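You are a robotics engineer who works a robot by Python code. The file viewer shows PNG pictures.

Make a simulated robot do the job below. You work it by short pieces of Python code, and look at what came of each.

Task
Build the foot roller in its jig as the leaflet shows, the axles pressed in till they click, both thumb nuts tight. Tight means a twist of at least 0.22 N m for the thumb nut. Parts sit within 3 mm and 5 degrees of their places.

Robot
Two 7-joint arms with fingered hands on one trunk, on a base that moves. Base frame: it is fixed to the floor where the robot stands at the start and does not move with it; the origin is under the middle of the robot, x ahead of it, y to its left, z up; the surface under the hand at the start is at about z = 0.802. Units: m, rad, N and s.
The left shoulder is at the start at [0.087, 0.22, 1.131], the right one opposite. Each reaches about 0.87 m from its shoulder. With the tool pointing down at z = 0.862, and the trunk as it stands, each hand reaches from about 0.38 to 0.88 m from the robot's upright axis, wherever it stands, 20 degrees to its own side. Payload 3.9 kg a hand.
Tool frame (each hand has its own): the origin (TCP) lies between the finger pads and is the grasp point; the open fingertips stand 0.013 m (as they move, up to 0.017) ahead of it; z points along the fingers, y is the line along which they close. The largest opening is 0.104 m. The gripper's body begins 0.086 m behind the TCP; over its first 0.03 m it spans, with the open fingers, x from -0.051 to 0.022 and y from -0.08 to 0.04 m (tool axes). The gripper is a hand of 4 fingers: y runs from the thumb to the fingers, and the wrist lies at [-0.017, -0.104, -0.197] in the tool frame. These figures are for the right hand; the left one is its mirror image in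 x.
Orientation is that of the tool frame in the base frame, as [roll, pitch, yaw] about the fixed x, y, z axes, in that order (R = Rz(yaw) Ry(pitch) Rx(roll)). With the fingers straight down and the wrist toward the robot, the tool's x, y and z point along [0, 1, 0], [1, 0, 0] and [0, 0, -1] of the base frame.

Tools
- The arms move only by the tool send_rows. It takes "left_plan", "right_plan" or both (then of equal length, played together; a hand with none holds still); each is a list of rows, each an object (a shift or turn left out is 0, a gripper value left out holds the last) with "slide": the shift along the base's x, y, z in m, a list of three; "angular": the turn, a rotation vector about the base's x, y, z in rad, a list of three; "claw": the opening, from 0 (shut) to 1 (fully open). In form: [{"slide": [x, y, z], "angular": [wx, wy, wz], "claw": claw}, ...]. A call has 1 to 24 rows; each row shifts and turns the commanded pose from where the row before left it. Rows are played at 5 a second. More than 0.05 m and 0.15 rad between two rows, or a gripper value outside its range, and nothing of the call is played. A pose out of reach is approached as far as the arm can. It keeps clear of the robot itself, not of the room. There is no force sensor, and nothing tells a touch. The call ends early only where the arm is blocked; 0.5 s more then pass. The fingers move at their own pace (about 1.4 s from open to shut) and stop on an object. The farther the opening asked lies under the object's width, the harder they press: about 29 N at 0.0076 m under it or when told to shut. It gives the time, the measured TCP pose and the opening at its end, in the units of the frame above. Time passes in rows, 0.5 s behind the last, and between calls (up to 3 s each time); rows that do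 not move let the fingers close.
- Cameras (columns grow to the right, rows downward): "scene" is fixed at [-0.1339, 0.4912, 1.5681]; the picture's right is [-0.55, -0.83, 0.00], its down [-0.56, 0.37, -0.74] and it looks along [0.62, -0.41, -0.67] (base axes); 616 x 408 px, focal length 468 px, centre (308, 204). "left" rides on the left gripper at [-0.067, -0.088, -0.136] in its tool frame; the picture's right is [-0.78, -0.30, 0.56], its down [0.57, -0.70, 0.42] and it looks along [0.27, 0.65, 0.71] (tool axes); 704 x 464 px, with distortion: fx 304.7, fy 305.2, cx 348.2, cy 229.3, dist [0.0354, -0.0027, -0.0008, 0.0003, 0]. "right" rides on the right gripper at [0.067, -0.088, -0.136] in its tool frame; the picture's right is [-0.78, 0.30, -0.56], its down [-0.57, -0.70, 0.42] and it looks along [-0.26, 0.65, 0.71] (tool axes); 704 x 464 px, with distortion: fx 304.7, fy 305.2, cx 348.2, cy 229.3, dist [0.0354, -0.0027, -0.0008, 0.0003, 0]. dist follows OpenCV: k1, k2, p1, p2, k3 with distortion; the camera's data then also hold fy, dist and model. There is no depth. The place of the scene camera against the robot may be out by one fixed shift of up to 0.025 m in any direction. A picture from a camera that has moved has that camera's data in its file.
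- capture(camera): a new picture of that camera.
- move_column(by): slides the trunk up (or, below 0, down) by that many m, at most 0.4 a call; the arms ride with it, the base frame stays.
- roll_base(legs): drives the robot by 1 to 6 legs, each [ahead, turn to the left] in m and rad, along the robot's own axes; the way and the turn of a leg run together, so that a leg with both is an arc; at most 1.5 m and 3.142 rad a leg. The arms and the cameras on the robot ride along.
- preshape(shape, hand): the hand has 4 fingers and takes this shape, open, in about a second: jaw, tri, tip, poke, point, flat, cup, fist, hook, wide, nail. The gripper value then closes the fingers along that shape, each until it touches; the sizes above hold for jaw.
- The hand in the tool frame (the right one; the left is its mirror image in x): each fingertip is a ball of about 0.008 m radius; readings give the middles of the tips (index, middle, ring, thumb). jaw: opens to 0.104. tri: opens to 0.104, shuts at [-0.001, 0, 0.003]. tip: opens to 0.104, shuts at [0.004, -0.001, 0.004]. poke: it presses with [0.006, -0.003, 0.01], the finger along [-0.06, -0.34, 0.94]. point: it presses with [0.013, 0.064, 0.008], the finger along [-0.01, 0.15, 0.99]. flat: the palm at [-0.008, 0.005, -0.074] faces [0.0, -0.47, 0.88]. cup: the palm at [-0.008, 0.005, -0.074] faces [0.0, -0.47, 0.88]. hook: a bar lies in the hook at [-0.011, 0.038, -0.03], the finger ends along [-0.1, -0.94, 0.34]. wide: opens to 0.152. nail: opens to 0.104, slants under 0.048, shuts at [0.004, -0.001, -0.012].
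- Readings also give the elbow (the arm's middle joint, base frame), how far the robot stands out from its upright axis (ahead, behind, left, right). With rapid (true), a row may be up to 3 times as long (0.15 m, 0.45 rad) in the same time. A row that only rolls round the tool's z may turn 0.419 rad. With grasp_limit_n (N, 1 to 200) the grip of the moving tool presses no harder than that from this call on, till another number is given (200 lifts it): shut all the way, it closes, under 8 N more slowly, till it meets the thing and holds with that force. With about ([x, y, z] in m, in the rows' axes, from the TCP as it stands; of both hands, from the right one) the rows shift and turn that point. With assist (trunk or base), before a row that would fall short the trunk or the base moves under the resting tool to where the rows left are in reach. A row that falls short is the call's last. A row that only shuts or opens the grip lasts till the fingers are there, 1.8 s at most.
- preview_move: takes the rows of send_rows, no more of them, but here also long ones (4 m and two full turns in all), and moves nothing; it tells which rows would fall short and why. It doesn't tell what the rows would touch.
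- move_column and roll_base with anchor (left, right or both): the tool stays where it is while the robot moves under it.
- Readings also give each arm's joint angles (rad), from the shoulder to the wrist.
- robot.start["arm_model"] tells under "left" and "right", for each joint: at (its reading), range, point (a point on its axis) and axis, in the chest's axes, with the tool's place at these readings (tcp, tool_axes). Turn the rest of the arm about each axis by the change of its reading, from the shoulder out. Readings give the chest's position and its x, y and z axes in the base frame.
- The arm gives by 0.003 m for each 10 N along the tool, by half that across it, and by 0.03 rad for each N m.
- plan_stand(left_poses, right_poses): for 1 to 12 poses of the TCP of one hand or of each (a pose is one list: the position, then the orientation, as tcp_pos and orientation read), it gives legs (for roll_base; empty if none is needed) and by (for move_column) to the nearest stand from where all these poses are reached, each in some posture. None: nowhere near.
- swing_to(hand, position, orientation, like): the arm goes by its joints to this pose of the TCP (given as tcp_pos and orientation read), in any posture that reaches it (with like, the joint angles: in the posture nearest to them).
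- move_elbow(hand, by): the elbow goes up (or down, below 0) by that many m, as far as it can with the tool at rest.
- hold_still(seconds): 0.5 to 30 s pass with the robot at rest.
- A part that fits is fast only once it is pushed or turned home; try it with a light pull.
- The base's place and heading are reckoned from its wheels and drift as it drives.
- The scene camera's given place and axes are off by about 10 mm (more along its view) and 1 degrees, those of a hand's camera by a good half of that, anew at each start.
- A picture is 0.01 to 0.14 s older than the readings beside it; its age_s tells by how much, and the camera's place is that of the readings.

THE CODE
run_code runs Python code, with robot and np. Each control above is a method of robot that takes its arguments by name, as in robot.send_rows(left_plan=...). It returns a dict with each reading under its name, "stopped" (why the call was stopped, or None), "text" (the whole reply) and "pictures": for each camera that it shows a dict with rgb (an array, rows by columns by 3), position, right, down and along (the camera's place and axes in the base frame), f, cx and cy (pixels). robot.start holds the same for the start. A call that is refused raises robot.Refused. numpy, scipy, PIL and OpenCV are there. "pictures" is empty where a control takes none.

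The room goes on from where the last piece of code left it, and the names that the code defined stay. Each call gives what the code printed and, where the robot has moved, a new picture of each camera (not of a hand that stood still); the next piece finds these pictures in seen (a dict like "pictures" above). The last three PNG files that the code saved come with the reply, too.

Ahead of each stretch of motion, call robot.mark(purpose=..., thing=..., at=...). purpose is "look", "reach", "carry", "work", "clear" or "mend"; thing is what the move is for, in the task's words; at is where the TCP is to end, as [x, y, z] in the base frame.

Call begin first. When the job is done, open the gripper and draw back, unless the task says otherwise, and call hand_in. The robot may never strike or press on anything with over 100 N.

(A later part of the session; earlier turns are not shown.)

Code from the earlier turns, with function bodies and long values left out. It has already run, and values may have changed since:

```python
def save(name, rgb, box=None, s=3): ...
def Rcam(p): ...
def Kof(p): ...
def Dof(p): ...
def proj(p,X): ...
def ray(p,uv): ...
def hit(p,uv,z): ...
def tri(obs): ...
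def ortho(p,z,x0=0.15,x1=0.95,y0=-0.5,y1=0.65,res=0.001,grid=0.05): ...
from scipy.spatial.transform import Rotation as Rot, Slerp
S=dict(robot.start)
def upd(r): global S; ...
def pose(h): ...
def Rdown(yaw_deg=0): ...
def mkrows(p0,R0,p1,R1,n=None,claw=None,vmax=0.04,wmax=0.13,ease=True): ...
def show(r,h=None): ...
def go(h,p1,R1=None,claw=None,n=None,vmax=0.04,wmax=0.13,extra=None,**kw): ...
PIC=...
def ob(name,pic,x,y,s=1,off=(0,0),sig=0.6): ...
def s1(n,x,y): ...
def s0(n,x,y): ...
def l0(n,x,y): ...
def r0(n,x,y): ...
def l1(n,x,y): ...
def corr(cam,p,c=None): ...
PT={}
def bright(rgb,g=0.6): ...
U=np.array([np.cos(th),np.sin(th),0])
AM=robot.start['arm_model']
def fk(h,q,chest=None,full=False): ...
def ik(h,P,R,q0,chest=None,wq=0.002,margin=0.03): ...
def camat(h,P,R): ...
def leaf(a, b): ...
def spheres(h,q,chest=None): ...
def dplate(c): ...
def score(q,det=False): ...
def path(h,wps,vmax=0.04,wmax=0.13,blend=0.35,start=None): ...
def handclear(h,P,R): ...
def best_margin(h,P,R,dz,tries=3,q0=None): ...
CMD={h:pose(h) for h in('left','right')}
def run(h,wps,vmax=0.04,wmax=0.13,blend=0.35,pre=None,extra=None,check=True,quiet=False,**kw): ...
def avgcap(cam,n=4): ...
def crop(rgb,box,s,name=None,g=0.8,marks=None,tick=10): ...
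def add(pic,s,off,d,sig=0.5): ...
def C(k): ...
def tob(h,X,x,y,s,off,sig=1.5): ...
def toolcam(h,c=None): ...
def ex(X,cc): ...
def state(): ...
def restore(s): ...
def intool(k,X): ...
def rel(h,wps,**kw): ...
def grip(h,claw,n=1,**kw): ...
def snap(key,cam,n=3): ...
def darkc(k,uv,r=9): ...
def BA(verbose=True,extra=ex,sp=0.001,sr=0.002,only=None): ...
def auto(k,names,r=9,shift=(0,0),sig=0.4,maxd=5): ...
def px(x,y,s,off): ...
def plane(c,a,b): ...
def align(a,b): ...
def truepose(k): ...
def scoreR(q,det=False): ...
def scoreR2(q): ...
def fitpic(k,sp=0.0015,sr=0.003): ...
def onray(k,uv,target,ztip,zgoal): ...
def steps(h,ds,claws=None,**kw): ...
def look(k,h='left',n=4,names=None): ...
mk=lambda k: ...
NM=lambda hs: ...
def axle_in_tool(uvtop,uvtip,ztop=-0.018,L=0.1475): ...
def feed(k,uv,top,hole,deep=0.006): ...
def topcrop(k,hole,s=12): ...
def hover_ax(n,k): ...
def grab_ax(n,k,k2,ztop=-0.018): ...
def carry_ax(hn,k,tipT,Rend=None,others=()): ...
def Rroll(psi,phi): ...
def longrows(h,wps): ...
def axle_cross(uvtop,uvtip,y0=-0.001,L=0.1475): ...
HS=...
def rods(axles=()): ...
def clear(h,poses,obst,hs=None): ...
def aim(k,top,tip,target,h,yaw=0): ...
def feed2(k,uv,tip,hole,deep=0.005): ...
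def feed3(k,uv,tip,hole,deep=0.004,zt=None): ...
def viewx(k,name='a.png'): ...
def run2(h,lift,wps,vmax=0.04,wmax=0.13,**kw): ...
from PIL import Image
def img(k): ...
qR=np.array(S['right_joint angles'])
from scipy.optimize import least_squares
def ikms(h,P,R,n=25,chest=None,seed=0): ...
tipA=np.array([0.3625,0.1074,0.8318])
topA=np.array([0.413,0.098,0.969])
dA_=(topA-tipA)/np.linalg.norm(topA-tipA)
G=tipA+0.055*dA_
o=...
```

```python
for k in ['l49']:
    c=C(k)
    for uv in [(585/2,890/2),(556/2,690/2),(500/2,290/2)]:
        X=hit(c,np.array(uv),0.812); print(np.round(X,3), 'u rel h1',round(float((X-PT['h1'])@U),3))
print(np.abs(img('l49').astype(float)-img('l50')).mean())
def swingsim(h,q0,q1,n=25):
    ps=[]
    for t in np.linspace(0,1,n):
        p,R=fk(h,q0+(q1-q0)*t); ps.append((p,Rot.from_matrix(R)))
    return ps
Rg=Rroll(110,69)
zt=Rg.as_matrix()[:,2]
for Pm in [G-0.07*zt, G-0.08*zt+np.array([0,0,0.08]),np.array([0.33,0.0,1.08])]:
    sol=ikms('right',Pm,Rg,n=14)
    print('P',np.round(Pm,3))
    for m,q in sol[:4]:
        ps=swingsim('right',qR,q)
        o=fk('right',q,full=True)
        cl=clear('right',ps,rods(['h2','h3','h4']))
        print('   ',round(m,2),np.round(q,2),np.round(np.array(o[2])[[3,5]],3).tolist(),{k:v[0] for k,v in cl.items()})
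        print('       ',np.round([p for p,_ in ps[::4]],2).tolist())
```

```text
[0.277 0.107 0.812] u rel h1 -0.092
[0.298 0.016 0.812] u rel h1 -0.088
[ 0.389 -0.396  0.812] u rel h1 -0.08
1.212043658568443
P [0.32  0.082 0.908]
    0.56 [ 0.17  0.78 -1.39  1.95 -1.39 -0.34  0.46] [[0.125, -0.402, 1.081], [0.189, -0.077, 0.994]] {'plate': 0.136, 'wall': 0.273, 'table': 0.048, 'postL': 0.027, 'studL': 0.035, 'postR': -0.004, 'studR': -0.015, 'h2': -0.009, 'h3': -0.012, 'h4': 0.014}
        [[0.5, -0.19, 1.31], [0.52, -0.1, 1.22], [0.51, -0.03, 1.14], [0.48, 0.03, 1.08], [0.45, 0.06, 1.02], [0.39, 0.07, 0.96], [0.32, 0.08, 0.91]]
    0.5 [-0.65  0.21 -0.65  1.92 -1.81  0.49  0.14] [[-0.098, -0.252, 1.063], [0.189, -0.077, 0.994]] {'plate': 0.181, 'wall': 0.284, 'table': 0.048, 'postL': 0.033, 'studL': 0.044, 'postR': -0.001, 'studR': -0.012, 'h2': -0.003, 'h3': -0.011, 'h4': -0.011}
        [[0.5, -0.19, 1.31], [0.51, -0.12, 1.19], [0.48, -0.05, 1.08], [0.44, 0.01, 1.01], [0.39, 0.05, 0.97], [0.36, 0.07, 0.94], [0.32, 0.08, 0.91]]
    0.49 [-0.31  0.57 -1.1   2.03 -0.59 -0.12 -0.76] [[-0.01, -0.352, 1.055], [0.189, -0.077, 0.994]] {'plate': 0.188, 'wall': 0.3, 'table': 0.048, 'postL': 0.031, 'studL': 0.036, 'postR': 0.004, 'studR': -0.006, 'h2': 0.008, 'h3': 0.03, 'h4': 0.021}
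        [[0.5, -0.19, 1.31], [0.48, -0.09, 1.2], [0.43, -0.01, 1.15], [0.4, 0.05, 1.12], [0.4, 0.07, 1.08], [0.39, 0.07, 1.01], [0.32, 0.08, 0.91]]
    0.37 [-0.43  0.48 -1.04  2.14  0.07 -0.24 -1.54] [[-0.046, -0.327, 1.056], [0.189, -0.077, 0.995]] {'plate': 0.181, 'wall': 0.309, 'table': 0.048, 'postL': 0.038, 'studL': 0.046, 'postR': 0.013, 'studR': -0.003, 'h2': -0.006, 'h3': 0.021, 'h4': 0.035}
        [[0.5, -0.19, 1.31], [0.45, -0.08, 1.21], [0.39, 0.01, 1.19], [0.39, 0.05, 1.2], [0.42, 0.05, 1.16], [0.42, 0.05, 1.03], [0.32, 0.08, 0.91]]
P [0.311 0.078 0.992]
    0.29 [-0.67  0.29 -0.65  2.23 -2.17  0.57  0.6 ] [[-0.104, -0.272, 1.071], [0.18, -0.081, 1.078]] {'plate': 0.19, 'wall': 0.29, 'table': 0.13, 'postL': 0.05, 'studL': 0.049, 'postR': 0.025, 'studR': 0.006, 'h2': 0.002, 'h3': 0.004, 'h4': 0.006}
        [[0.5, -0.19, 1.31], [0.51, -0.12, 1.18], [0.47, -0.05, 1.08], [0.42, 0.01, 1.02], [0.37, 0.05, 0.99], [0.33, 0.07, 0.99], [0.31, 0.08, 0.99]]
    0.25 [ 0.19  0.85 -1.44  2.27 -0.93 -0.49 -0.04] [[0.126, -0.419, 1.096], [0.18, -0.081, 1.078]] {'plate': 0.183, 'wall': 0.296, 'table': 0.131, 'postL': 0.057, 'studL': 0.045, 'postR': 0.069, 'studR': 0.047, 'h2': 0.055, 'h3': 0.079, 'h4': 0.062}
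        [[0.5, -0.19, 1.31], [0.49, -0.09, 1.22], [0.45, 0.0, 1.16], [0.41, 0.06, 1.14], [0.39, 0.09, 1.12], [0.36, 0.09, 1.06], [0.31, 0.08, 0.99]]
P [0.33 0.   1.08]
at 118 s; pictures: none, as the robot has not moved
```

```python
def hsopen(half):
    hs=HS.copy()
    for i in (0,1): hs[i,1]+=half
    for i in (6,7): hs[i,1]+=half*0.7
    for i in (8,9): hs[i,1]+=half*0.4
    hs[2,1]-=half; hs[3,1]-=half*0.7; hs[4,1]-=half*0.4
    return hs
def spheres(h,P,R,hs=None):
    hs=HS if hs is None else hs
    c=hs[:,:3]*(np.array([1,1,1]) if h=='left' else np.array([-1,1,1]))
    return P+R.apply(c),hs[:,3]
def hh(psR,PL,RL,hsR=None):
    cl,rl=spheres('left',PL,RL); best=(9,)
    for i,(P,R) in enumerate(psR):
        cr,rr=spheres('right',P,R,hsR)
        d=np.linalg.norm(cl[:,None]-cr[None],axis=2)-rl[:,None]-rr[None]
        j=np.unravel_index(d.argmin(),d.shape)
        if d.min()<best[0]: best=(round(float(d.min()),3),i,int(j[0]),int(j[1]))
    return best
PL,RL=truepose('l49'); print(PL)
for Pm,Rm in [(np.array([0.32,0.08,1.04]),Rroll(105,85)),(np.array([0.30,0.10,1.05]),Rroll(100,85)),(np.array([0.32,0.10,1.06]),Rroll(105,90))]:
    sol=ikms('right',Pm,Rm,n=20)
    print('P',np.round(Pm,3))
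    for m,q in sol[:5]:
        ps=swingsim('right',qR,q)
        o=fk('right',q,full=True)
        cl=clear('right',ps,rods(['h2','h3','h4']),hsopen(0.05))
        print('   ',round(m,2),np.round(q,2).tolist(),np.round(np.array(o[2])[[3,5]],3).tolist(),min((v[0],k) for k,v in cl.items()),hh(ps,PL,RL,hsopen(0.05)))
        print('       ',np.round([p for p,_ in ps[::4]],2).tolist())
```

```text
[0.3775 0.0951 0.9755]
P [0.32 0.08 1.04]
    0.31 [-0.44, 0.54, -0.98, 2.2, -1.48, -0.04, -0.1] [[-0.047, -0.344, 1.064], [0.159, -0.071, 1.074]] (0.021, 'studL') (0.002, 14, 6, 0)
        [[0.5, -0.19, 1.31], [0.5, -0.11, 1.19], [0.45, -0.02, 1.11], [0.4, 0.04, 1.07], [0.36, 0.08, 1.06], [0.34, 0.09, 1.06], [0.32, 0.08, 1.04]]
    0.22 [-0.55, 0.47, -1.08, 2.29, -0.58, -0.11, -1.18] [[-0.082, -0.318, 1.07], [0.159, -0.071, 1.074]] (0.059, 'studL') (0.073, 24, 0, 2)
        [[0.5, -0.19, 1.31], [0.46, -0.09, 1.19], [0.38, 0.01, 1.14], [0.33, 0.07, 1.14], [0.33, 0.09, 1.15], [0.34, 0.08, 1.11], [0.32, 0.08, 1.04]]
    0.13 [-0.63, 0.42, -1.08, 2.38, -0.08, -0.19, -1.76] [[-0.102, -0.3, 1.077], [0.159, -0.071, 1.074]] (0.057, 'studL') (0.067, 23, 2, 0)
        [[0.5, -0.19, 1.31], [0.43, -0.07, 1.19], [0.34, 0.02, 1.17], [0.32, 0.06, 1.2], [0.35, 0.06, 1.2], [0.37, 0.06, 1.13], [0.32, 0.08, 1.04]]
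    0.01 [-0.1, 0.77, -0.99, 2.5, 2.66, 0.38, 2.4] [[0.056, -0.406, 1.078], [0.159, -0.071, 1.074]] (0.036, 'studL') (0.024, 22, 6, 8)
        [[0.5, -0.19, 1.31], [0.36, -0.05, 1.29], [0.32, -0.01, 1.38], [0.39, -0.03, 1.39], [0.46, -0.05, 1.31], [0.46, -0.02, 1.15], [0.32, 0.08, 1.04]]
P [0.3  0.1  1.05]
    0.32 [-0.39, 0.52, -1.16, 2.19, -1.49, -0.29, -0.16] [[-0.036, -0.336, 1.056], [0.127, -0.037, 1.084]] (0.014, 'studL') (0.004, 14, 0, 7)
        [[0.5, -0.19, 1.31], [0.5, -0.1, 1.19], [0.45, -0.01, 1.1], [0.39, 0.06, 1.07], [0.35, 0.1, 1.07], [0.32, 0.11, 1.06], [0.3, 0.1, 1.05]]
    0.31 [-0.64, 0.38, -0.94, 2.2, -2.01, 0.03, 0.24] [[-0.101, -0.293, 1.074], [0.127, -0.037, 1.084]] (-0.009, 'h2') (-0.002, 14, 1, 1)
        [[0.5, -0.19, 1.31], [0.51, -0.11, 1.18], [0.46, -0.03, 1.07], [0.4, 0.04, 1.02], [0.35, 0.09, 1.01], [0.31, 0.11, 1.03], [0.3, 0.1, 1.05]]
    0.31 [-0.73, 0.32, -1.09, 2.21, -1.08, -0.04, -0.88] [[-0.127, -0.267, 1.087], [0.127, -0.037, 1.084]] (0.044, 'h2') (0.025, 11, 0, 1)
        [[0.5, -0.19, 1.31], [0.47, -0.09, 1.17], [0.39, 0.0, 1.09], [0.32, 0.07, 1.08], [0.3, 0.11, 1.09], [0.3, 0.11, 1.09], [0.3, 0.1, 1.05]]
    0.24 [-0.77, 0.3, -1.15, 2.27, -0.61, -0.1, -1.42] [[-0.138, -0.257, 1.094], [0.127, -0.037, 1.084]] (0.08, 'studL') (0.066, 9, 0, 1)
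        [[0.5, -0.19, 1.31], [0.45, -0.08, 1.17], [0.36, 0.01, 1.11], [0.3, 0.08, 1.13], [0.3, 0.1, 1.14], [0.32, 0.1, 1.11], [0.3, 0.1, 1.05]]
    0.01 [-0.26, 0.61, -1.04, 2.5, 2.54, 0.43, 2.27] [[0.007, -0.365, 1.057], [0.127, -0.037, 1.084]] (0.034, 'studL') (0.019, 22, 0, 8)
        [[0.5, -0.19, 1.31], [0.36, -0.05, 1.28], [0.31, -0.01, 1.36], [0.38, -0.03, 1.37], [0.45, -0.04, 1.28], [0.43, -0.01, 1.13], [0.3, 0.1, 1.05]]
P [0.32 0.1  1.06]
    0.35 [-0.66, 0.3, -0.92, 2.17, -1.48, 0.19, -0.38] [[-0.107, -0.27, 1.072], [0.157, -0.052, 1.077]] (0.02, 'h2') (-0.003, 13, 0, 0)
        [[0.5, -0.19, 1.31], [0.49, -0.1, 1.18], [0.43, -0.02, 1.09], [0.36, 0.06, 1.06], [0.32, 0.1, 1.06], [0.32, 0.11, 1.07], [0.32, 0.1, 1.06]]
    0.33 [-0.27, 0.58, -1.07, 2.18, -1.67, -0.17, 0.14] [[0.001, -0.356, 1.053], [0.157, -0.052, 1.077]] (0.012, 'studL') (-0.001, 15, 6, 6)
        [[0.5, -0.19, 1.31], [0.51, -0.11, 1.2], [0.47, -0.02, 1.12], [0.42, 0.05, 1.07], [0.38, 0.09, 1.06], [0.35, 0.1, 1.06], [0.32, 0.1, 1.06]]
    0.28 [-0.56, 0.39, -1.09, 2.24, -0.76, -0.04, -1.1] [[-0.085, -0.296, 1.064], [0.157, -0.052, 1.077]] (0.073, 'studR') (0.064, 10, 6, 1)
        [[0.5, -0.19, 1.31], [0.46, -0.09, 1.18], [0.38, 0.01, 1.12], [0.33, 0.07, 1.12], [0.32, 0.1, 1.14], [0.33, 0.1, 1.11], [0.32, 0.1, 1.06]]
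    0.19 [-0.61, 0.37, -1.13, 2.32, -0.25, -0.12, -1.67] [[-0.097, -0.287, 1.069], [0.157, -0.052, 1.077]] (0.074, 'studR') (0.076, 24, 0, 2)
        [[0.5, -0.19, 1.31], [0.44, -0.08, 1.19], [0.35, 0.02, 1.15], [0.31, 0.07, 1.18], [0.33, 0.08, 1.19], [0.35, 0.08, 1.14], [0.32, 0.1, 1.06]]
    0.01 [-0.04, 0.72, -1.08, 2.5, 2.48, 0.43, 2.49] [[0.073, -0.392, 1.067], [0.157, -0.052, 1.077]] (0.049, 'studL') (0.04, 22, 6, 8)
        [[0.5, -0.19, 1.31], [0.36, -0.05, 1.28], [0.31, -0.0, 1.36], [0.37, -0.01, 1.39], [0.43, -0.03, 1.32], [0.45, 0.0, 1.18], [0.32, 0.1, 1.06]]
at 118 s; pictures: none, as the robot has not moved
```

```python
q1=np.array([0.19,0.85,-1.44,2.27,-0.93,-0.49,-0.04])
for t in (0.5,0.6,0.7,0.8):
    qm=qR+(q1-qR)*t; p,Rm=fk('right',qm); ps=swingsim('right',qR,qm)
    cl=clear('right',ps,rods(['h2','h3','h4']),hsopen(0.05))
    print(t,np.round(qm,2),np.round(p,3),np.round(Rm.T,2).tolist(),min((v[0],k) for k,v in cl.items()),hh(ps,PL,RL,hsopen(0.05)))
```

```text
0.5 [ 0.64  1.09 -0.9   2.1  -1.36  0.61 -1.22] [0.406 0.066 1.14 ] [[0.91, 0.11, 0.4], [0.39, 0.12, -0.91], [-0.15, 0.99, 0.07]] (0.109, 'h2') (0.072, 24, 8, 1)
0.6 [ 0.55  1.04 -1.01  2.13 -1.28  0.39 -0.98] [0.392 0.085 1.129] [[0.99, -0.11, 0.03], [0.06, 0.28, -0.96], [0.1, 0.95, 0.29]] (0.081, 'studL') (0.061, 24, 8, 8)
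0.7 [ 0.46  0.99 -1.12  2.17 -1.19  0.17 -0.75] [0.383 0.093 1.11 ] [[0.88, -0.27, -0.4], [-0.24, 0.48, -0.85], [0.41, 0.84, 0.36]] (0.062, 'studL') (0.046, 24, 0, 8)
0.8 [ 0.37  0.94 -1.23  2.2  -1.1  -0.05 -0.51] [0.371 0.092 1.08 ] [[0.57, -0.31, -0.76], [-0.44, 0.67, -0.6], [0.7, 0.67, 0.24]] (0.042, 'studL') (0.044, 22, 0, 8)
at 118 s; pictures: none, as the robot has not moved
```

```python
t=0.55; qm=qR+(q1-qR)*t; p,Rm=fk('right',qm); Rm=Rot.from_matrix(Rm)
robot.mark(purpose='mend',thing='fourth axle',at=[float(x) for x in G])
r=robot.preshape(shape='tri',hand='right'); upd(r)
r=robot.swing_to(hand='right',position=p.tolist(),orientation=Rm.as_euler('xyz').tolist(),like=qm.tolist()); upd(r)
print(r['stopped'],r['clock']); print(np.round(qm,2),S['right_joint angles'],S['right_tcp_pos'],np.round(p,4),S['left_tcp_pos'],S['chest position'])
CMD['right']=(p.copy(),Rm)
print(S['right_fingertips'])
```

```text
None 120.8
[ 0.6   1.06 -0.96  2.12 -1.32  0.5  -1.1 ] [0.576, 1.049, -0.939, 2.117, -1.335, 0.515, -1.091] [0.3976, 0.0771, 1.1352] [0.3981 0.0767 1.1353] [0.3768, 0.0966, 0.9729] [0.0001, -0.001, 1.3024]
[[0.0121, 0.0586, 0.0025], [-0.0114, 0.0603, 0.0036], [-0.0298, -0.0065, -0.0546], [-0.0003, -0.0596, 0.0007]]
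at 121 s; pictures: scene, right
```

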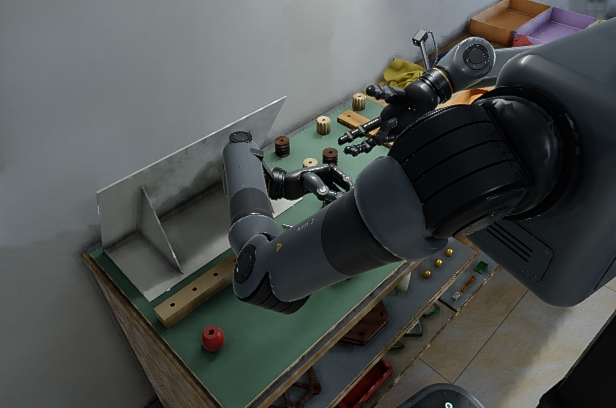

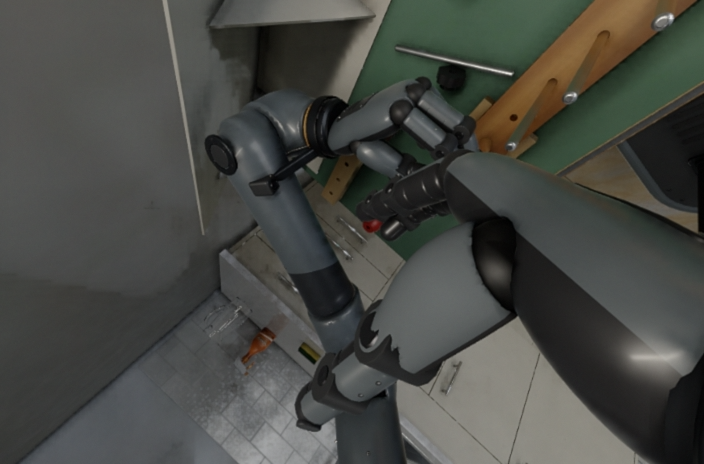

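```python
snap('r51','right',4); snap('l51','left',4); snap('s51','scene',4)
c=C('r51')
marks=[proj(c,PT[n]) for n in ['h1','nutL','studL']]+[proj(c,PT[n]+np.array([0,0,0.1385])) for n in ['h2','h3']]
crop(img('r51'),(370,0,704,200),4,'a.png',g=0.7,marks=marks)
Image.fromarray(bright(img('l51'))).resize((1408,928),Image.BICUBIC).save('b.png')
Image.fromarray(bright(img('r51'))).resize((1408,928),Image.BICUBIC).save('c.png')
```

```text
Traceback (most recent call last):
  File "code99", line 5, in <module>
    crop(img('r51'),(370,0,704,200),4,'a.png',g=0.7,marks=marks)
    ~~~~^^^^^^^^^^^^^^^^^^^^^^^^^^^^^^^^^^^^^^^^^^^^^^^^^^^^^^^^
  File "code16", line 10, in crop
    c=(int(round((m[0]-x0+0.5)*s-0.5)),int(round((m[1]-y0+0.5)*s-0.5)))
           ~~~~~^^^^^^^^^^^^^^^^^^^^^
TypeError: type numpy.ndarray doesn't define __round__ method
at 121 s; pictures: none, as the robot has not moved
```

```python
def pj(k,X): return np.asarray(proj(C(k),np.asarray(X,float))).reshape(-1,2)
marks=pj('r51',[PT[n] for n in ['h1','nutL','studL']]+[PT[n]+np.array([0,0,0.1385]) for n in ['h2','h3']]+[PT[n] for n in ['h2','h3']])
print(marks)
crop(img('r51'),(370,0,704,200),4,'a.png',g=0.7,marks=marks)
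Image.fromarray(bright(img('l51'))).resize((1408,928),Image.BICUBIC).save('b.png')
Image.fromarray(bright(img('r51'))).resize((1408,928),Image.BICUBIC).save('c.png')
```

```text
[[512.1408 119.0009]
 [440.1914  98.1394]
 [429.8007 217.3736]
 [506.3379 150.7198]
 [564.8944 102.7308]
 [550.3348  84.0663]
 [601.1479  37.5984]]
at 121 s; pictures: a.png, b.png, c.png
```

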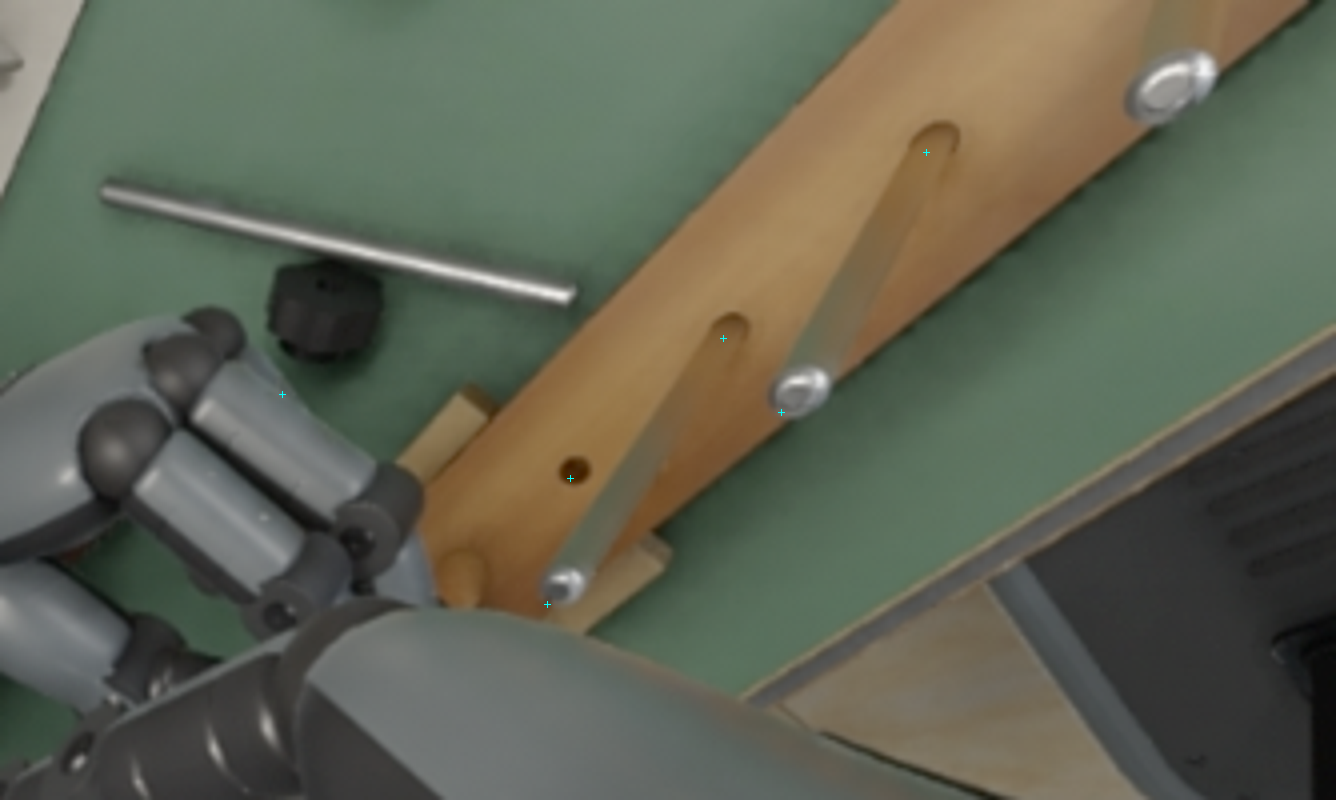

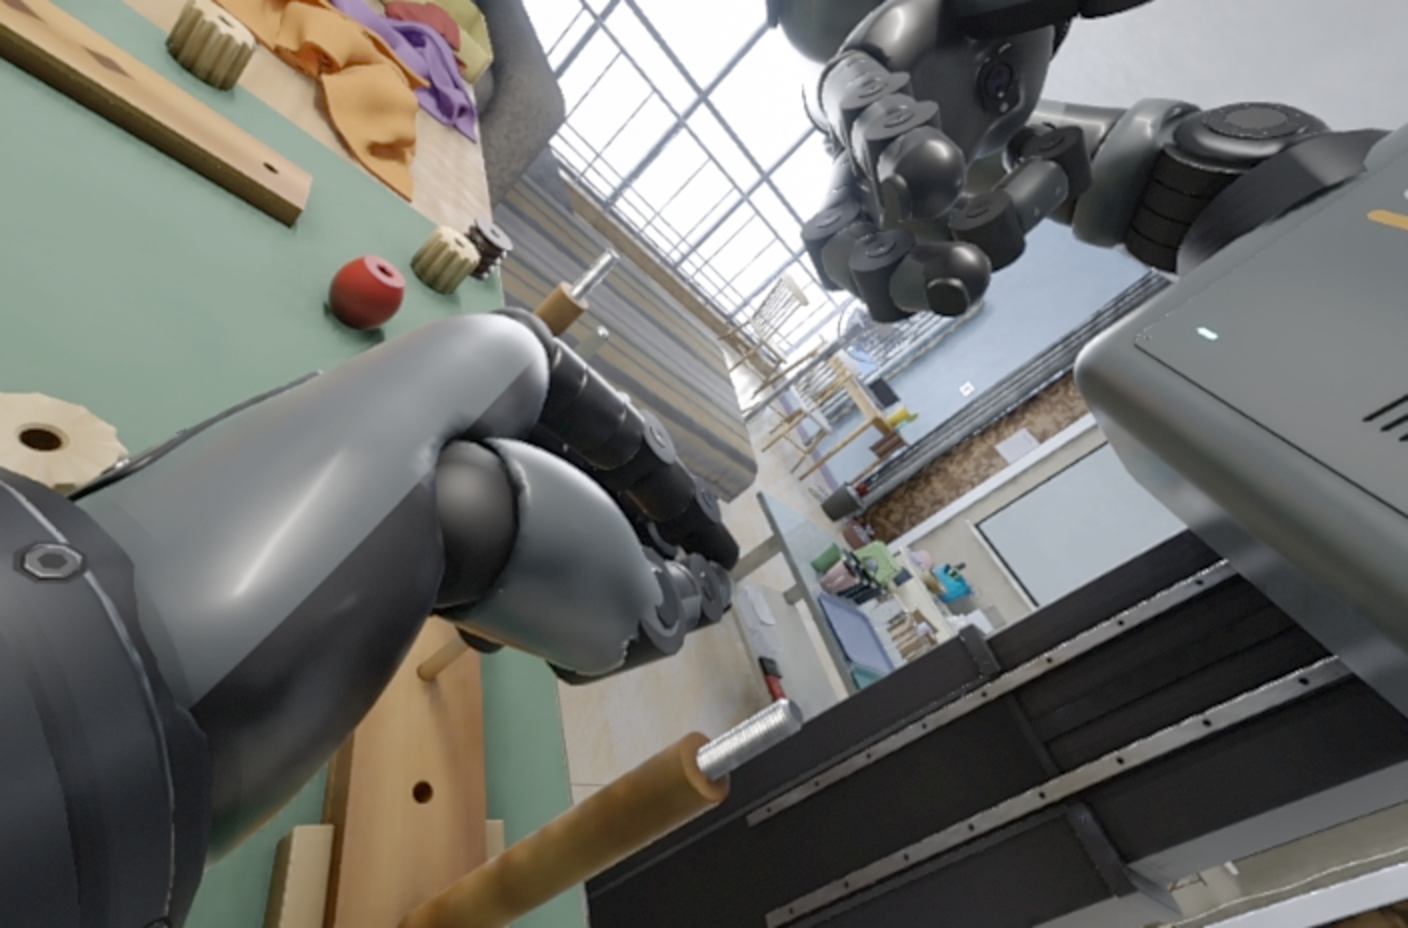

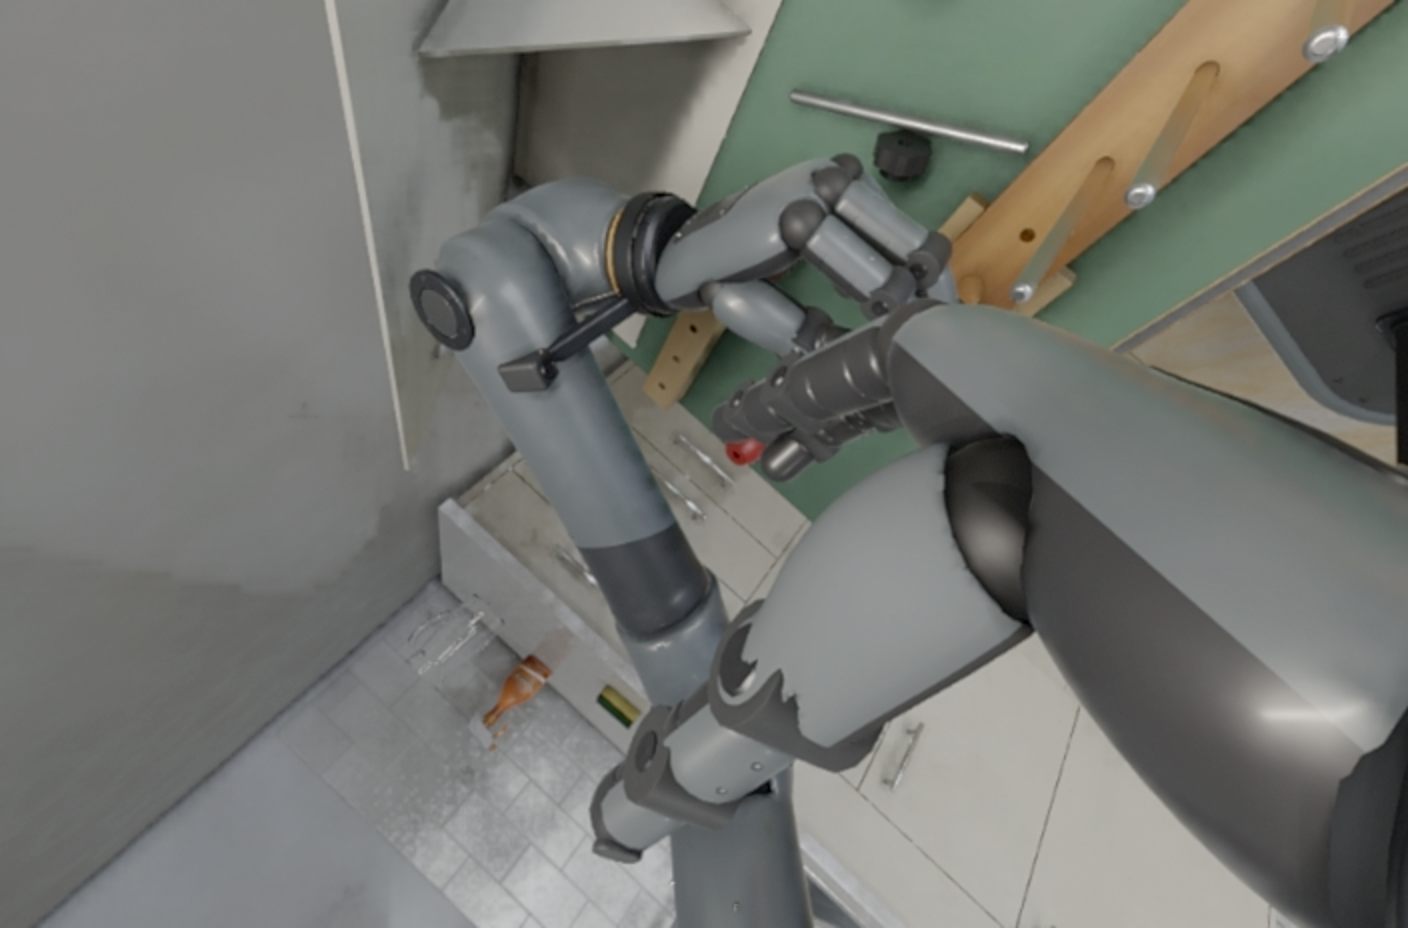

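```python
snap('r52','right',12)
im=PIC['r52'][1]['rgbf'] if 'rgbf' in PIC['r52'][1] else img('r52').astype(float)
sub=im[55:100,425:478]
print(sub.min(),sub.max(),np.percentile(sub,[5,25,50]))
v=np.clip((sub-15)/(85-15),0,1)**0.8
Image.fromarray((v*255).astype(np.uint8)).resize((53*18,45*18),Image.BICUBIC).save('a.png')
add('r52',4,(370,0),{'h1':(574,470),'h2':(730,333),'h3':(935,141)},sig=0.7)
for n in ['h2','h3']: PT['t'+n]=PT[n]+np.array([0,0,0.1385])
PT['th1']=PT['h1']+np.array([0,0,0.1385]);PT['th4']=PT['h4']+np.array([0,0,0.1385])
add('r52',4,(370,0),{'th2':(562,585),'th3':(797,393),'th4':(1168,89)},sig=1.5)
fitpic('r52',sp=0.003,sr=0.01)
c=C('r52')
e1=hit(c,px(103,190,4,(370,0)),0.8155); e2=hit(c,px(577,296,4,(370,0)),0.8155)
print(e1,e2,np.linalg.norm(e1-e2))
print('nut',hit(c,px(325,305,4,(370,0)),0.825), c['position'])
print([k for k in PIC.keys()])
```

```text
0.5833333 215.08333 [ 8.75   18.8333 43.5833]
fit r52 [-2.2  3.4  0.9  3.4  2.2 -1.3] res [ 0.5  0.1 -0.  -0.9 -0.1  0.2 -1.2  1.6 -0.6  0.6  0.4 -0. ]
[0.5308 0.1657 0.8155] [0.4113 0.0755 0.8155] 0.14976900770060703
nut [0.4556 0.1257 0.825 ] [ 0.4517 -0.076   1.2109]
['s0', 'l0', 'r0', 's1', 'l1', 'l2', 'r2', 's2', 'l3', 's3', 'l4', 'l5', 'l6', 'l7', 'l8', 'l9', 'r9', 's9', 'l9b', 'l10', 'l10b', 'l11', 'l12', 'l13', 'l14', 'l15', 'l16', 'l17', 'l18', 'l19', 'l20', 'l21', 'l22', 'l23', 'l24', 'l25', 'l26', 'l27', 'l28_0', 'l28_1', 'l28_2', 'l29', 'l30', 'l31', 'l32', 'l33', 'l34', 'l35', 's35', 's36', 'l37', 'l38', 'l39', 'l40', 'l41', 'l42', 'l43', 'l44', 'l45', 'l46', 'l47', 'l48', 'l49', 'r49', 's49', 'l50', 's50', 'r50', 'r51', 'l51', 's51', 'r52']
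at 121 s; pictures: a.png
```

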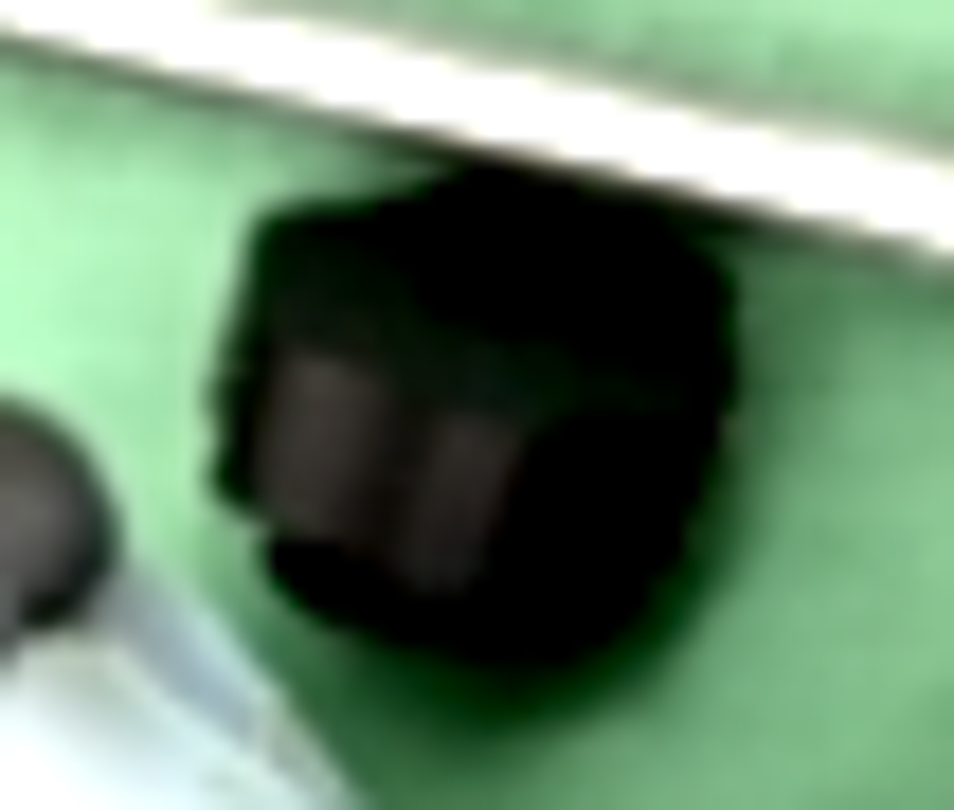

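```python
def zoom(k,X,half=30,s=12,lo=0,hi=70,g=0.7):
    d=PIC[k][1]; im=d['rgbf'] if 'rgbf' in d else d['rgb'].astype(float)
    u,v=np.round(pj(k,X)[0]).astype(int)
    sub=im[max(v-half,0):v+half,max(u-half,0):u+half]
    o=np.zeros((2*half,2*half,3)); o[:sub.shape[0],:sub.shape[1]]=sub
    v_=np.clip((o-lo)/(hi-lo),0,1)**g
    return np.array(Image.fromarray((v_*255).astype(np.uint8)).resize((2*half*s,2*half*s),Image.BICUBIC))
Image.fromarray(zoom('r52',[0.4556,0.1257,0.825],24,20,2,50)).save('a.png')
cands=[]
for k in PIC:
    if k[0]=='l':
        c=C(k); d=PT['nutL']-c['position']; uv=pj(k,PT['nutL'])[0]
        if d@c['along']>0.05 and 30<uv[0]<674 and 30<uv[1]<434: cands.append((k,round(float(np.linalg.norm(d)),3),round(float(np.degrees(np.arcsin(-d[2]/np.linalg.norm(d))))),np.round(uv)))
print(cands)
ims=[zoom(k,PT['nutL']-np.array([0,0,0.008]),40,4,0,110) for k,*_ in cands[:20]]
while len(ims)%5: ims.append(np.zeros_like(ims[0]))
Image.fromarray(np.vstack([np.hstack(ims[i:i+5]) for i in range(0,len(ims),5)])).save('b.png')
```

```text
[('l2', 0.637, 69, array([656., 272.])), ('l3', 0.578, 58, array([453., 333.])), ('l4', 0.311, 75, array([669., 323.])), ('l9', 0.421, 44, array([285., 344.])), ('l9b', 0.421, 44, array([285., 344.])), ('l10', 0.424, 42, array([281., 304.])), ('l10b', 0.425, 42, array([280., 305.])), ('l11', 0.419, 42, array([279., 301.])), ('l12', 0.407, 41, array([272., 301.])), ('l13', 0.405, 40, array([268., 305.])), ('l14', 0.401, 39, array([264., 306.])), ('l15', 0.402, 40, array([267., 305.])), ('l16', 0.395, 38, array([255., 302.])), ('l17', 0.389, 37, array([248., 305.])), ('l18', 0.379, 35, array([241., 304.])), ('l19', 0.432, 52, array([331., 351.])), ('l25', 0.394, 47, array([310., 323.])), ('l26', 0.385, 46, array([304., 328.])),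 ('l27', 0.37, 46, array([299., 329.])), ('l28_0', 0.368, 45, array([297., 329.])), ('l28_1', 0.368, 45, array([295., 328.])), ('l28_2', 0.368, 45, array([294., 328.])), ('l29', 0.371, 45, array([296., 326.])), ('l30', 0.372, 45, array([298., 326.])), ('l31', 0.409, 55, array([353., 338.])), ('l35', 0.373, 50, array([337., 310.])), ('l37', 0.268, 55, array([483., 185.])), ('l38', 0.231, 47, array([467., 143.]))]
at 121 s; pictures: a.png, b.png
```

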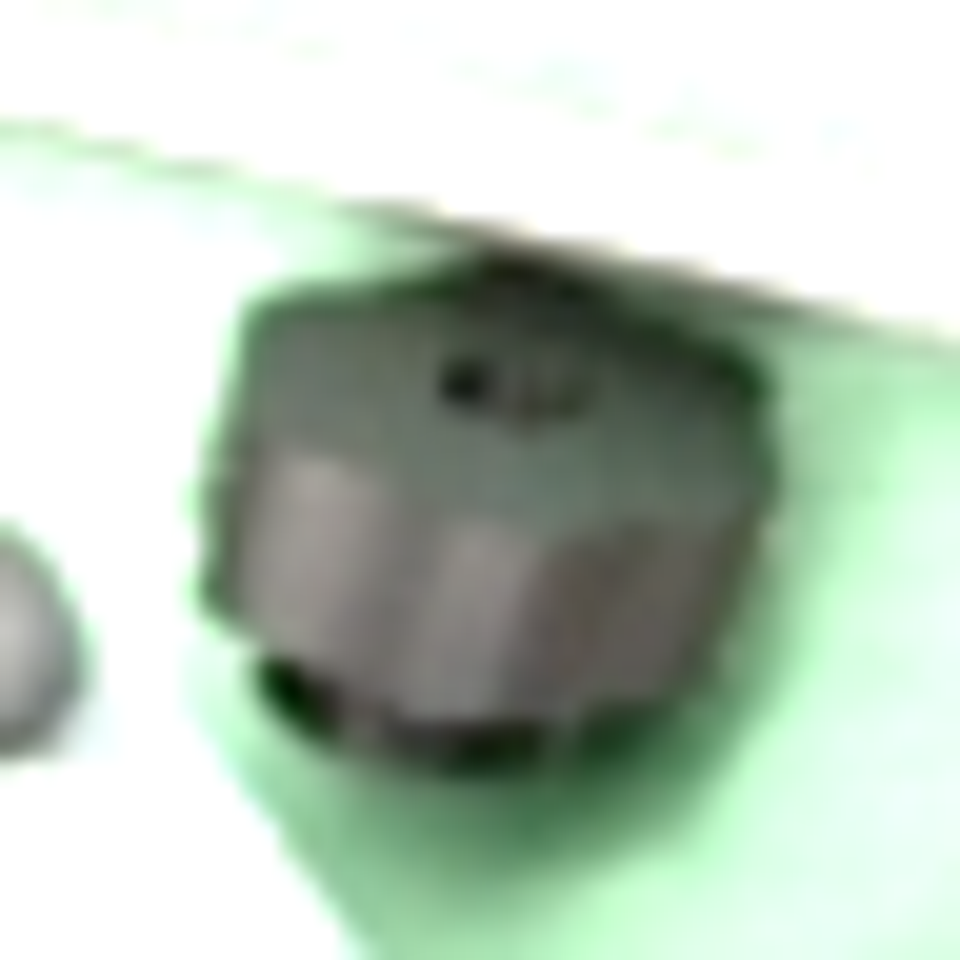

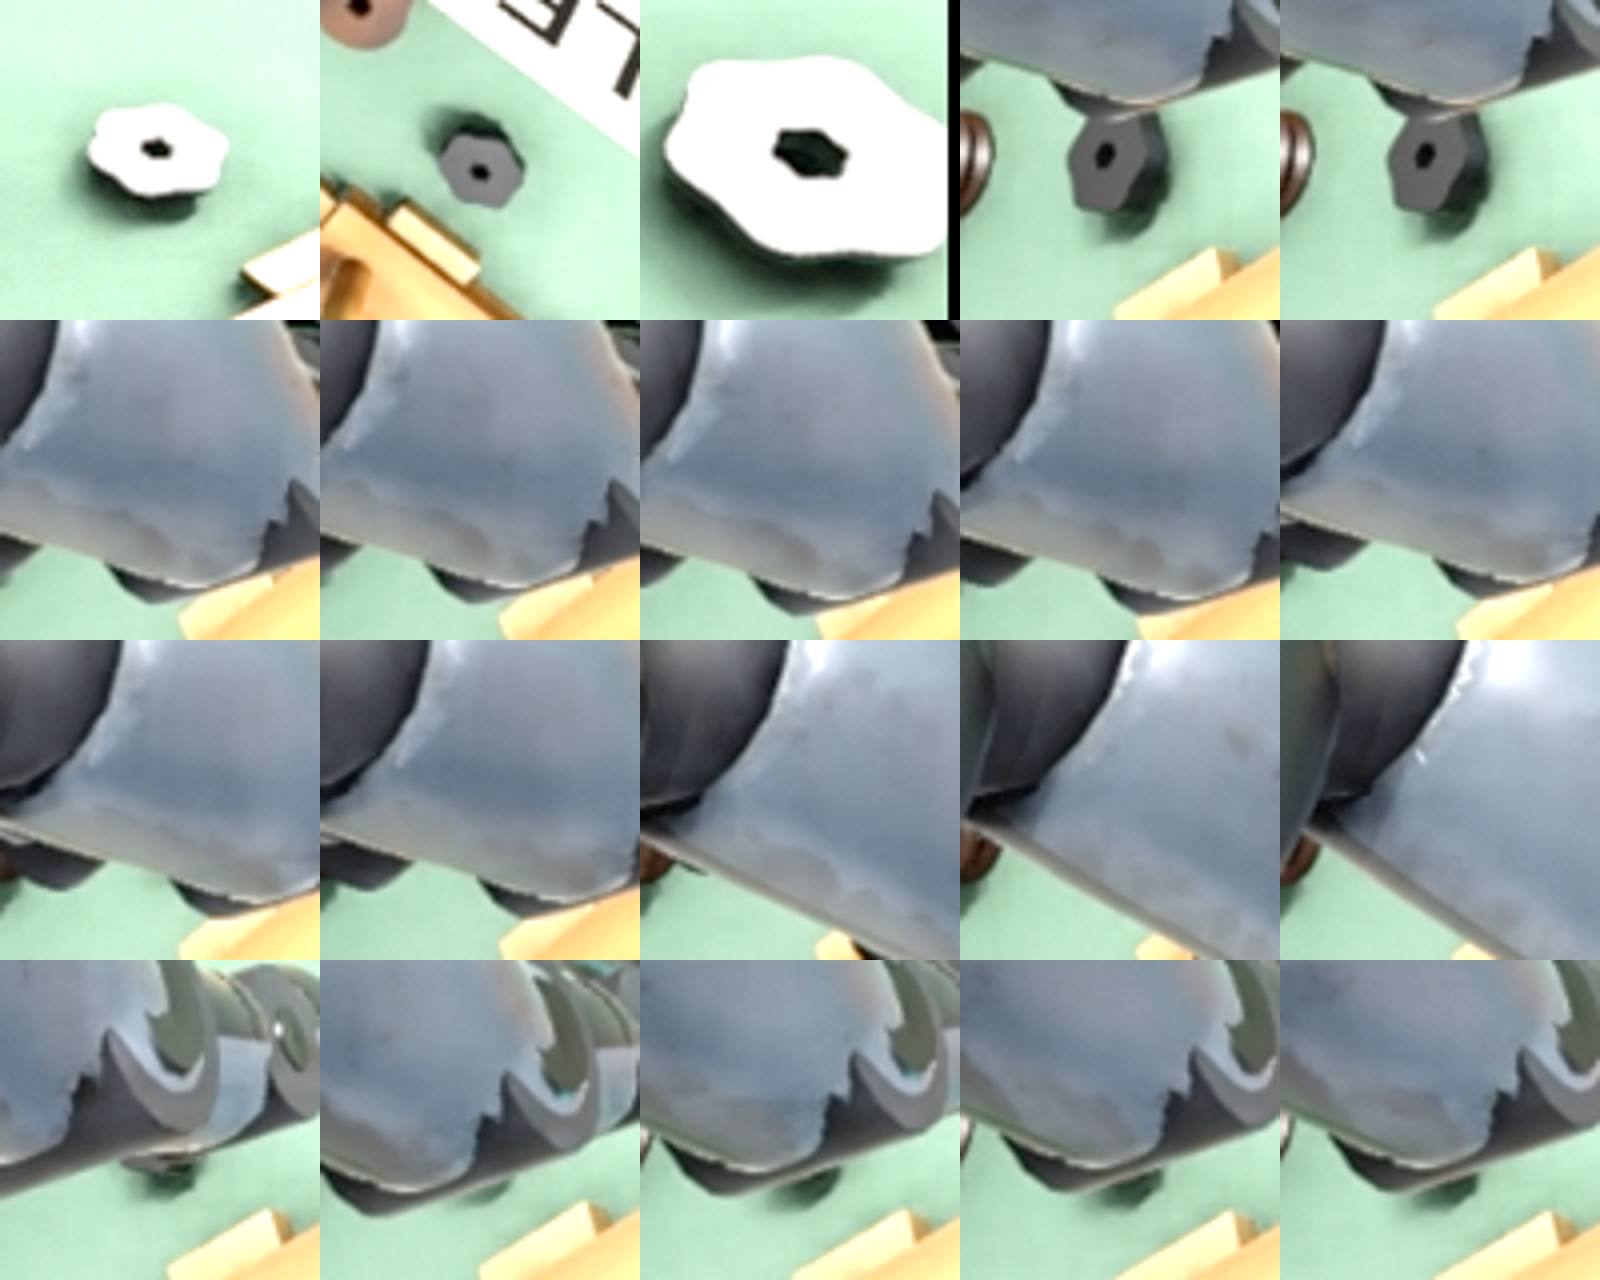

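```python
qR=np.array(S['right_joint angles']); qL=np.array(S['left_joint angles'])
da=(e1-e2)/np.linalg.norm(e1-e2); print(np.degrees(np.arctan2(da[1],da[0])))
def armclear(h,q,obst):
    o=fk(h,q,full=True); pts=np.array(o[2]); E=pts[3]; W=pts[5]
    cs=np.array([E+(W-E)*t for t in np.linspace(0,1,12)]); out={}
    for n,xy,z0,z1,rr in obst:
        dh=np.linalg.norm(cs[:,:2]-xy,axis=1); dz=np.maximum(cs[:,2]-z1,0)
        out[n]=round(float((np.hypot(np.maximum(dh-rr,0),dz)-0.045).min()),3)
    out['plate']=round(float(min(np.min(dplate(cs[i:i+1])) for i in range(12))-0.05),3)
    return min((v,k) for k,v in out.items())
OB=rods(['h2','h3','h4'])
for nm,P,R in [('pick',e2+0.055*da+np.array([0,0,0.0]),Rdown(127)),('ins',PT['h1']+np.array([0,0,0.095]),Rroll(102,-85)),('high',np.array([0.50,0.02,1.10]),Rdown(127))]:
    print(nm,np.round(P,3),{k:v for k,v in clear('right',[(P,R)],OB).items() if v[0]<0.06})
    for m,q in ikms('right',P,R,n=24)[:6]:
        o=fk('right',q,full=True)
        s=''
        if nm=='high':
            ps=swingsim('right',qR,q); cl=clear('right',ps,OB,hsopen(0.05)); s=(min((v[0],k) for k,v in cl.items()),hh(ps,PL,RL,hsopen(0.05)),np.round([p for p,_ in ps[::6]],2).tolist())
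        print('   ',round(m,2),np.round(q,2).tolist(),np.round(np.array(o[2])[[3,5]],3).tolist(),armclear('right',q,OB),s)
```

```text
37.03706712653766
pick [0.455 0.109 0.816] {'table': (-0.01, 0), 'postL': (0.04, 10), 'postR': (0.054, 18), 'studR': (0.059, 18), 'h2': (0.049, 18), 'h3': (0.023, 18), 'h4': (0.03, 18)}
    0.59 [1.04, 0.19, -1.53, 0.74, -1.05, 1.04, 1.35] [[0.333, -0.204, 1.158], [0.531, 0.035, 1.012]] (0.05, 'studR') 
    0.56 [1.26, 0.19, -2.0, 0.83, -0.46, 0.87, 1.21] [[0.356, -0.193, 1.203], [0.531, 0.035, 1.012]] (0.069, 'studR') 
    0.53 [0.79, 0.13, -1.02, 1.15, 1.37, -1.27, -1.35] [[0.294, -0.208, 1.107], [0.531, 0.035, 1.012]] (0.024, 'studR') 
    0.07 [1.64, -0.14, -2.5, 0.82, -2.75, -0.86, -2.05] [[0.345, -0.085, 1.277], [0.531, 0.035, 1.012]] (0.075, 'plate') 
ins [0.373 0.094 0.926] {'table': (0.054, 19), 'postL': (0.009, 6), 'studL': (0.022, 6), 'h2': (0.016, 3), 'h3': (0.056, 4)}
high [0.5  0.02 1.1 ] {}
    0.72 [1.71, 0.76, -1.85, 1.37, -0.48, 1.15, 1.44] [[0.36, -0.308, 1.385], [0.576, -0.053, 1.297]] (0.223, 'plate') ((0.052, 'studL'), (0.015, 12, 6, 0), [[0.4, 0.08, 1.13], [0.43, 0.09, 1.09], [0.45, 0.08, 1.05], [0.47, 0.05, 1.05], [0.5, 0.02, 1.1]])
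    0.57 [1.28, 0.68, -1.18, 1.28, -1.07, 1.43, 1.7] [[0.36, -0.319, 1.276], [0.576, -0.053, 1.297]] (0.223, 'plate') ((0.075, 'h2'), (0.016, 11, 10, 0), [[0.4, 0.08, 1.13], [0.46, 0.07, 1.1], [0.49, 0.06, 1.07], [0.5, 0.04, 1.07], [0.5, 0.02, 1.1]])
    0.5 [1.17, 0.66, -0.9, 1.64, 1.9, -1.51, -1.05] [[0.353, -0.323, 1.251], [0.576, -0.053, 1.297]] (0.223, 'plate') ((0.026, 'plate'), (0.067, 0, 8, 7), [[0.4, 0.08, 1.13], [0.57, 0.04, 1.28], [0.71, -0.03, 1.23], [0.67, -0.02, 1.11], [0.5, 0.02, 1.1]])
    0.07 [2.31, 0.33, -2.49, 1.35, -2.68, -1.15, -2.03] [[0.316, -0.152, 1.501], [0.576, -0.053, 1.297]] (0.223, 'plate') ((0.034, 'studL'), (0.001, 8, 18, 1), [[0.4, 0.08, 1.13], [0.42, 0.16, 1.13], [0.39, 0.2, 1.1], [0.4, 0.16, 1.06], [0.5, 0.02, 1.1]])
at 121 s; pictures: none, as the robot has not moved
```

```python
def armclear(h,q,obst,chest=None):
    o=fk(h,q,chest,full=True); pts=np.array(o[2]); E=pts[3]; W=pts[5]
    cs=np.array([E+(W-E)*t for t in np.linspace(0,1,12)]); out={}
    for n,xy,z0,z1,rr in obst:
        dh=np.linalg.norm(cs[:,:2]-xy,axis=1); dz=np.maximum(cs[:,2]-z1,0)
        out[n]=round(float((np.hypot(np.maximum(dh-rr,0),dz)-0.045).min()),3)
    out['plate']=round(float(min(np.min(dplate(cs[i:i+1])) for i in range(12))-0.05),3)
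    return min((v,k) for k,v in out.items())
for cz in (1.21,1.12):
  ch=np.array([0,0,cz])
  for nm,P,R in [('pick',e2+0.055*da+np.array([0,0,0.0]),Rdown(127)),('ins',PT['h1']+np.array([0,0,0.095]),Rroll(102,-85)),('ins110',PT['h1']+np.array([0,0,0.095]),Rroll(95,-85))]:
    print(cz,nm,np.round(P,3))
    for m,q in ikms('right',P,R,n=20,chest=ch)[:5]:
        o=fk('right',q,ch,full=True)
        print('   ',round(m,2),np.round(q,2).tolist(),np.round(np.array(o[2])[[3,5]],3).tolist(),armclear('right',q,OB,ch))
```

```text
1.21 pick [0.455 0.109 0.816]
    0.77 [1.19, 0.37, -1.53, 1.06, -1.02, 1.05, 1.55] [[0.359, -0.242, 1.119], [0.531, 0.035, 1.012]] (0.036, 'studR')
    0.56 [1.48, 0.36, -2.01, 1.15, -0.42, 0.84, 1.33] [[0.378, -0.219, 1.189], [0.531, 0.035, 1.012]] (0.066, 'studR')
    0.5 [0.73, 0.16, -0.83, 1.42, 1.26, -1.51, -1.18] [[0.288, -0.22, 1.008], [0.531, 0.035, 1.012]] (-0.021, 'studR')
    0.12 [1.94, -0.03, -2.44, 1.12, -2.65, -0.86, -2.06] [[0.347, -0.087, 1.277], [0.531, 0.035, 1.012]] (0.075, 'plate')
1.21 ins [0.373 0.094 0.926]
    0.1 [1.22, -0.0, -2.14, 0.45, 0.15, 1.9, 2.31] [[0.336, -0.146, 1.088], [0.587, 0.033, 0.926]] (-0.001, 'studR')
    0.09 [1.1, 0.03, -1.07, 0.62, 2.43, -1.91, -0.35] [[0.337, -0.154, 1.085], [0.587, 0.033, 0.926]] (-0.004, 'studR')
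    0.01 [1.38, -0.16, -2.2, 0.26, -2.73, -1.99, -0.63] [[0.33, -0.094, 1.119], [0.587, 0.033, 0.926]] (0.028, 'studR')
1.21 ins110 [0.373 0.094 0.926]
    0.31 [1.26, 0.17, -2.07, 0.74, 0.15, 1.7, 2.31] [[0.355, -0.187, 1.109], [0.578, 0.007, 0.926]] (0.01, 'studR')
    0.25 [1.0, 0.17, -1.03, 0.87, 2.43, -1.76, -0.26] [[0.334, -0.202, 1.067], [0.578, 0.007, 0.926]] (-0.01, 'studR')
    0.21 [1.48, -0.01, -2.24, 0.57, -2.63, -1.8, -0.71] [[0.356, -0.125, 1.154], [0.578, 0.007, 0.926]] (0.033, 'studR')
1.12 pick [0.455 0.109 0.816]
    0.89 [1.35, 0.49, -1.53, 1.24, -0.94, 1.09, 1.67] [[0.373, -0.261, 1.085], [0.531, 0.035, 1.012]] (0.027, 'studR')
    0.55 [1.69, 0.47, -2.01, 1.34, -0.35, 0.87, 1.4] [[0.379, -0.233, 1.169], [0.531, 0.035, 1.012]] (0.059, 'studR')
    0.5 [0.91, 0.3, -0.86, 1.6, 1.47, -1.51, -0.99] [[0.326, -0.248, 0.966], [0.531, 0.035, 1.012]] (-0.023, 'studR')
    0.15 [2.18, 0.07, -2.42, 1.28, -2.59, -0.93, -2.02] [[0.327, -0.092, 1.259], [0.531, 0.035, 1.012]] (0.075, 'plate')
1.12 ins [0.373 0.094 0.926]
    0.27 [1.44, 0.26, -2.0, 0.94, 0.14, 1.74, 2.4] [[0.374, -0.196, 1.079], [0.587, 0.033, 0.926]] (0.009, 'studR')
    0.18 [1.07, 0.22, -0.93, 1.05, 2.47, -1.82, -0.06] [[0.347, -0.212, 0.999], [0.587, 0.033, 0.926]] (-0.012, 'postR')
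    0.16 [1.71, 0.08, -2.19, 0.79, -2.59, -1.85, -0.66] [[0.367, -0.127, 1.137], [0.587, 0.033, 0.926]] (0.036, 'studR')
1.12 ins110 [0.373 0.094 0.926]
    0.42 [1.41, 0.38, -1.94, 1.09, 0.12, 1.59, 2.43] [[0.375, -0.23, 1.081], [0.578, 0.007, 0.926]] (0.018, 'studR')
    0.31 [0.98, 0.3, -0.88, 1.2, 2.44, -1.7, 0.0] [[0.338, -0.242, 0.984], [0.578, 0.007, 0.926]] (-0.004, 'postR')
    0.29 [1.74, 0.18, -2.19, 0.93, -2.55, -1.72, -0.68] [[0.373, -0.15, 1.154], [0.578, 0.007, 0.926]] (0.036, 'studR')
at 121 s; pictures: none, as the robot has not moved
```

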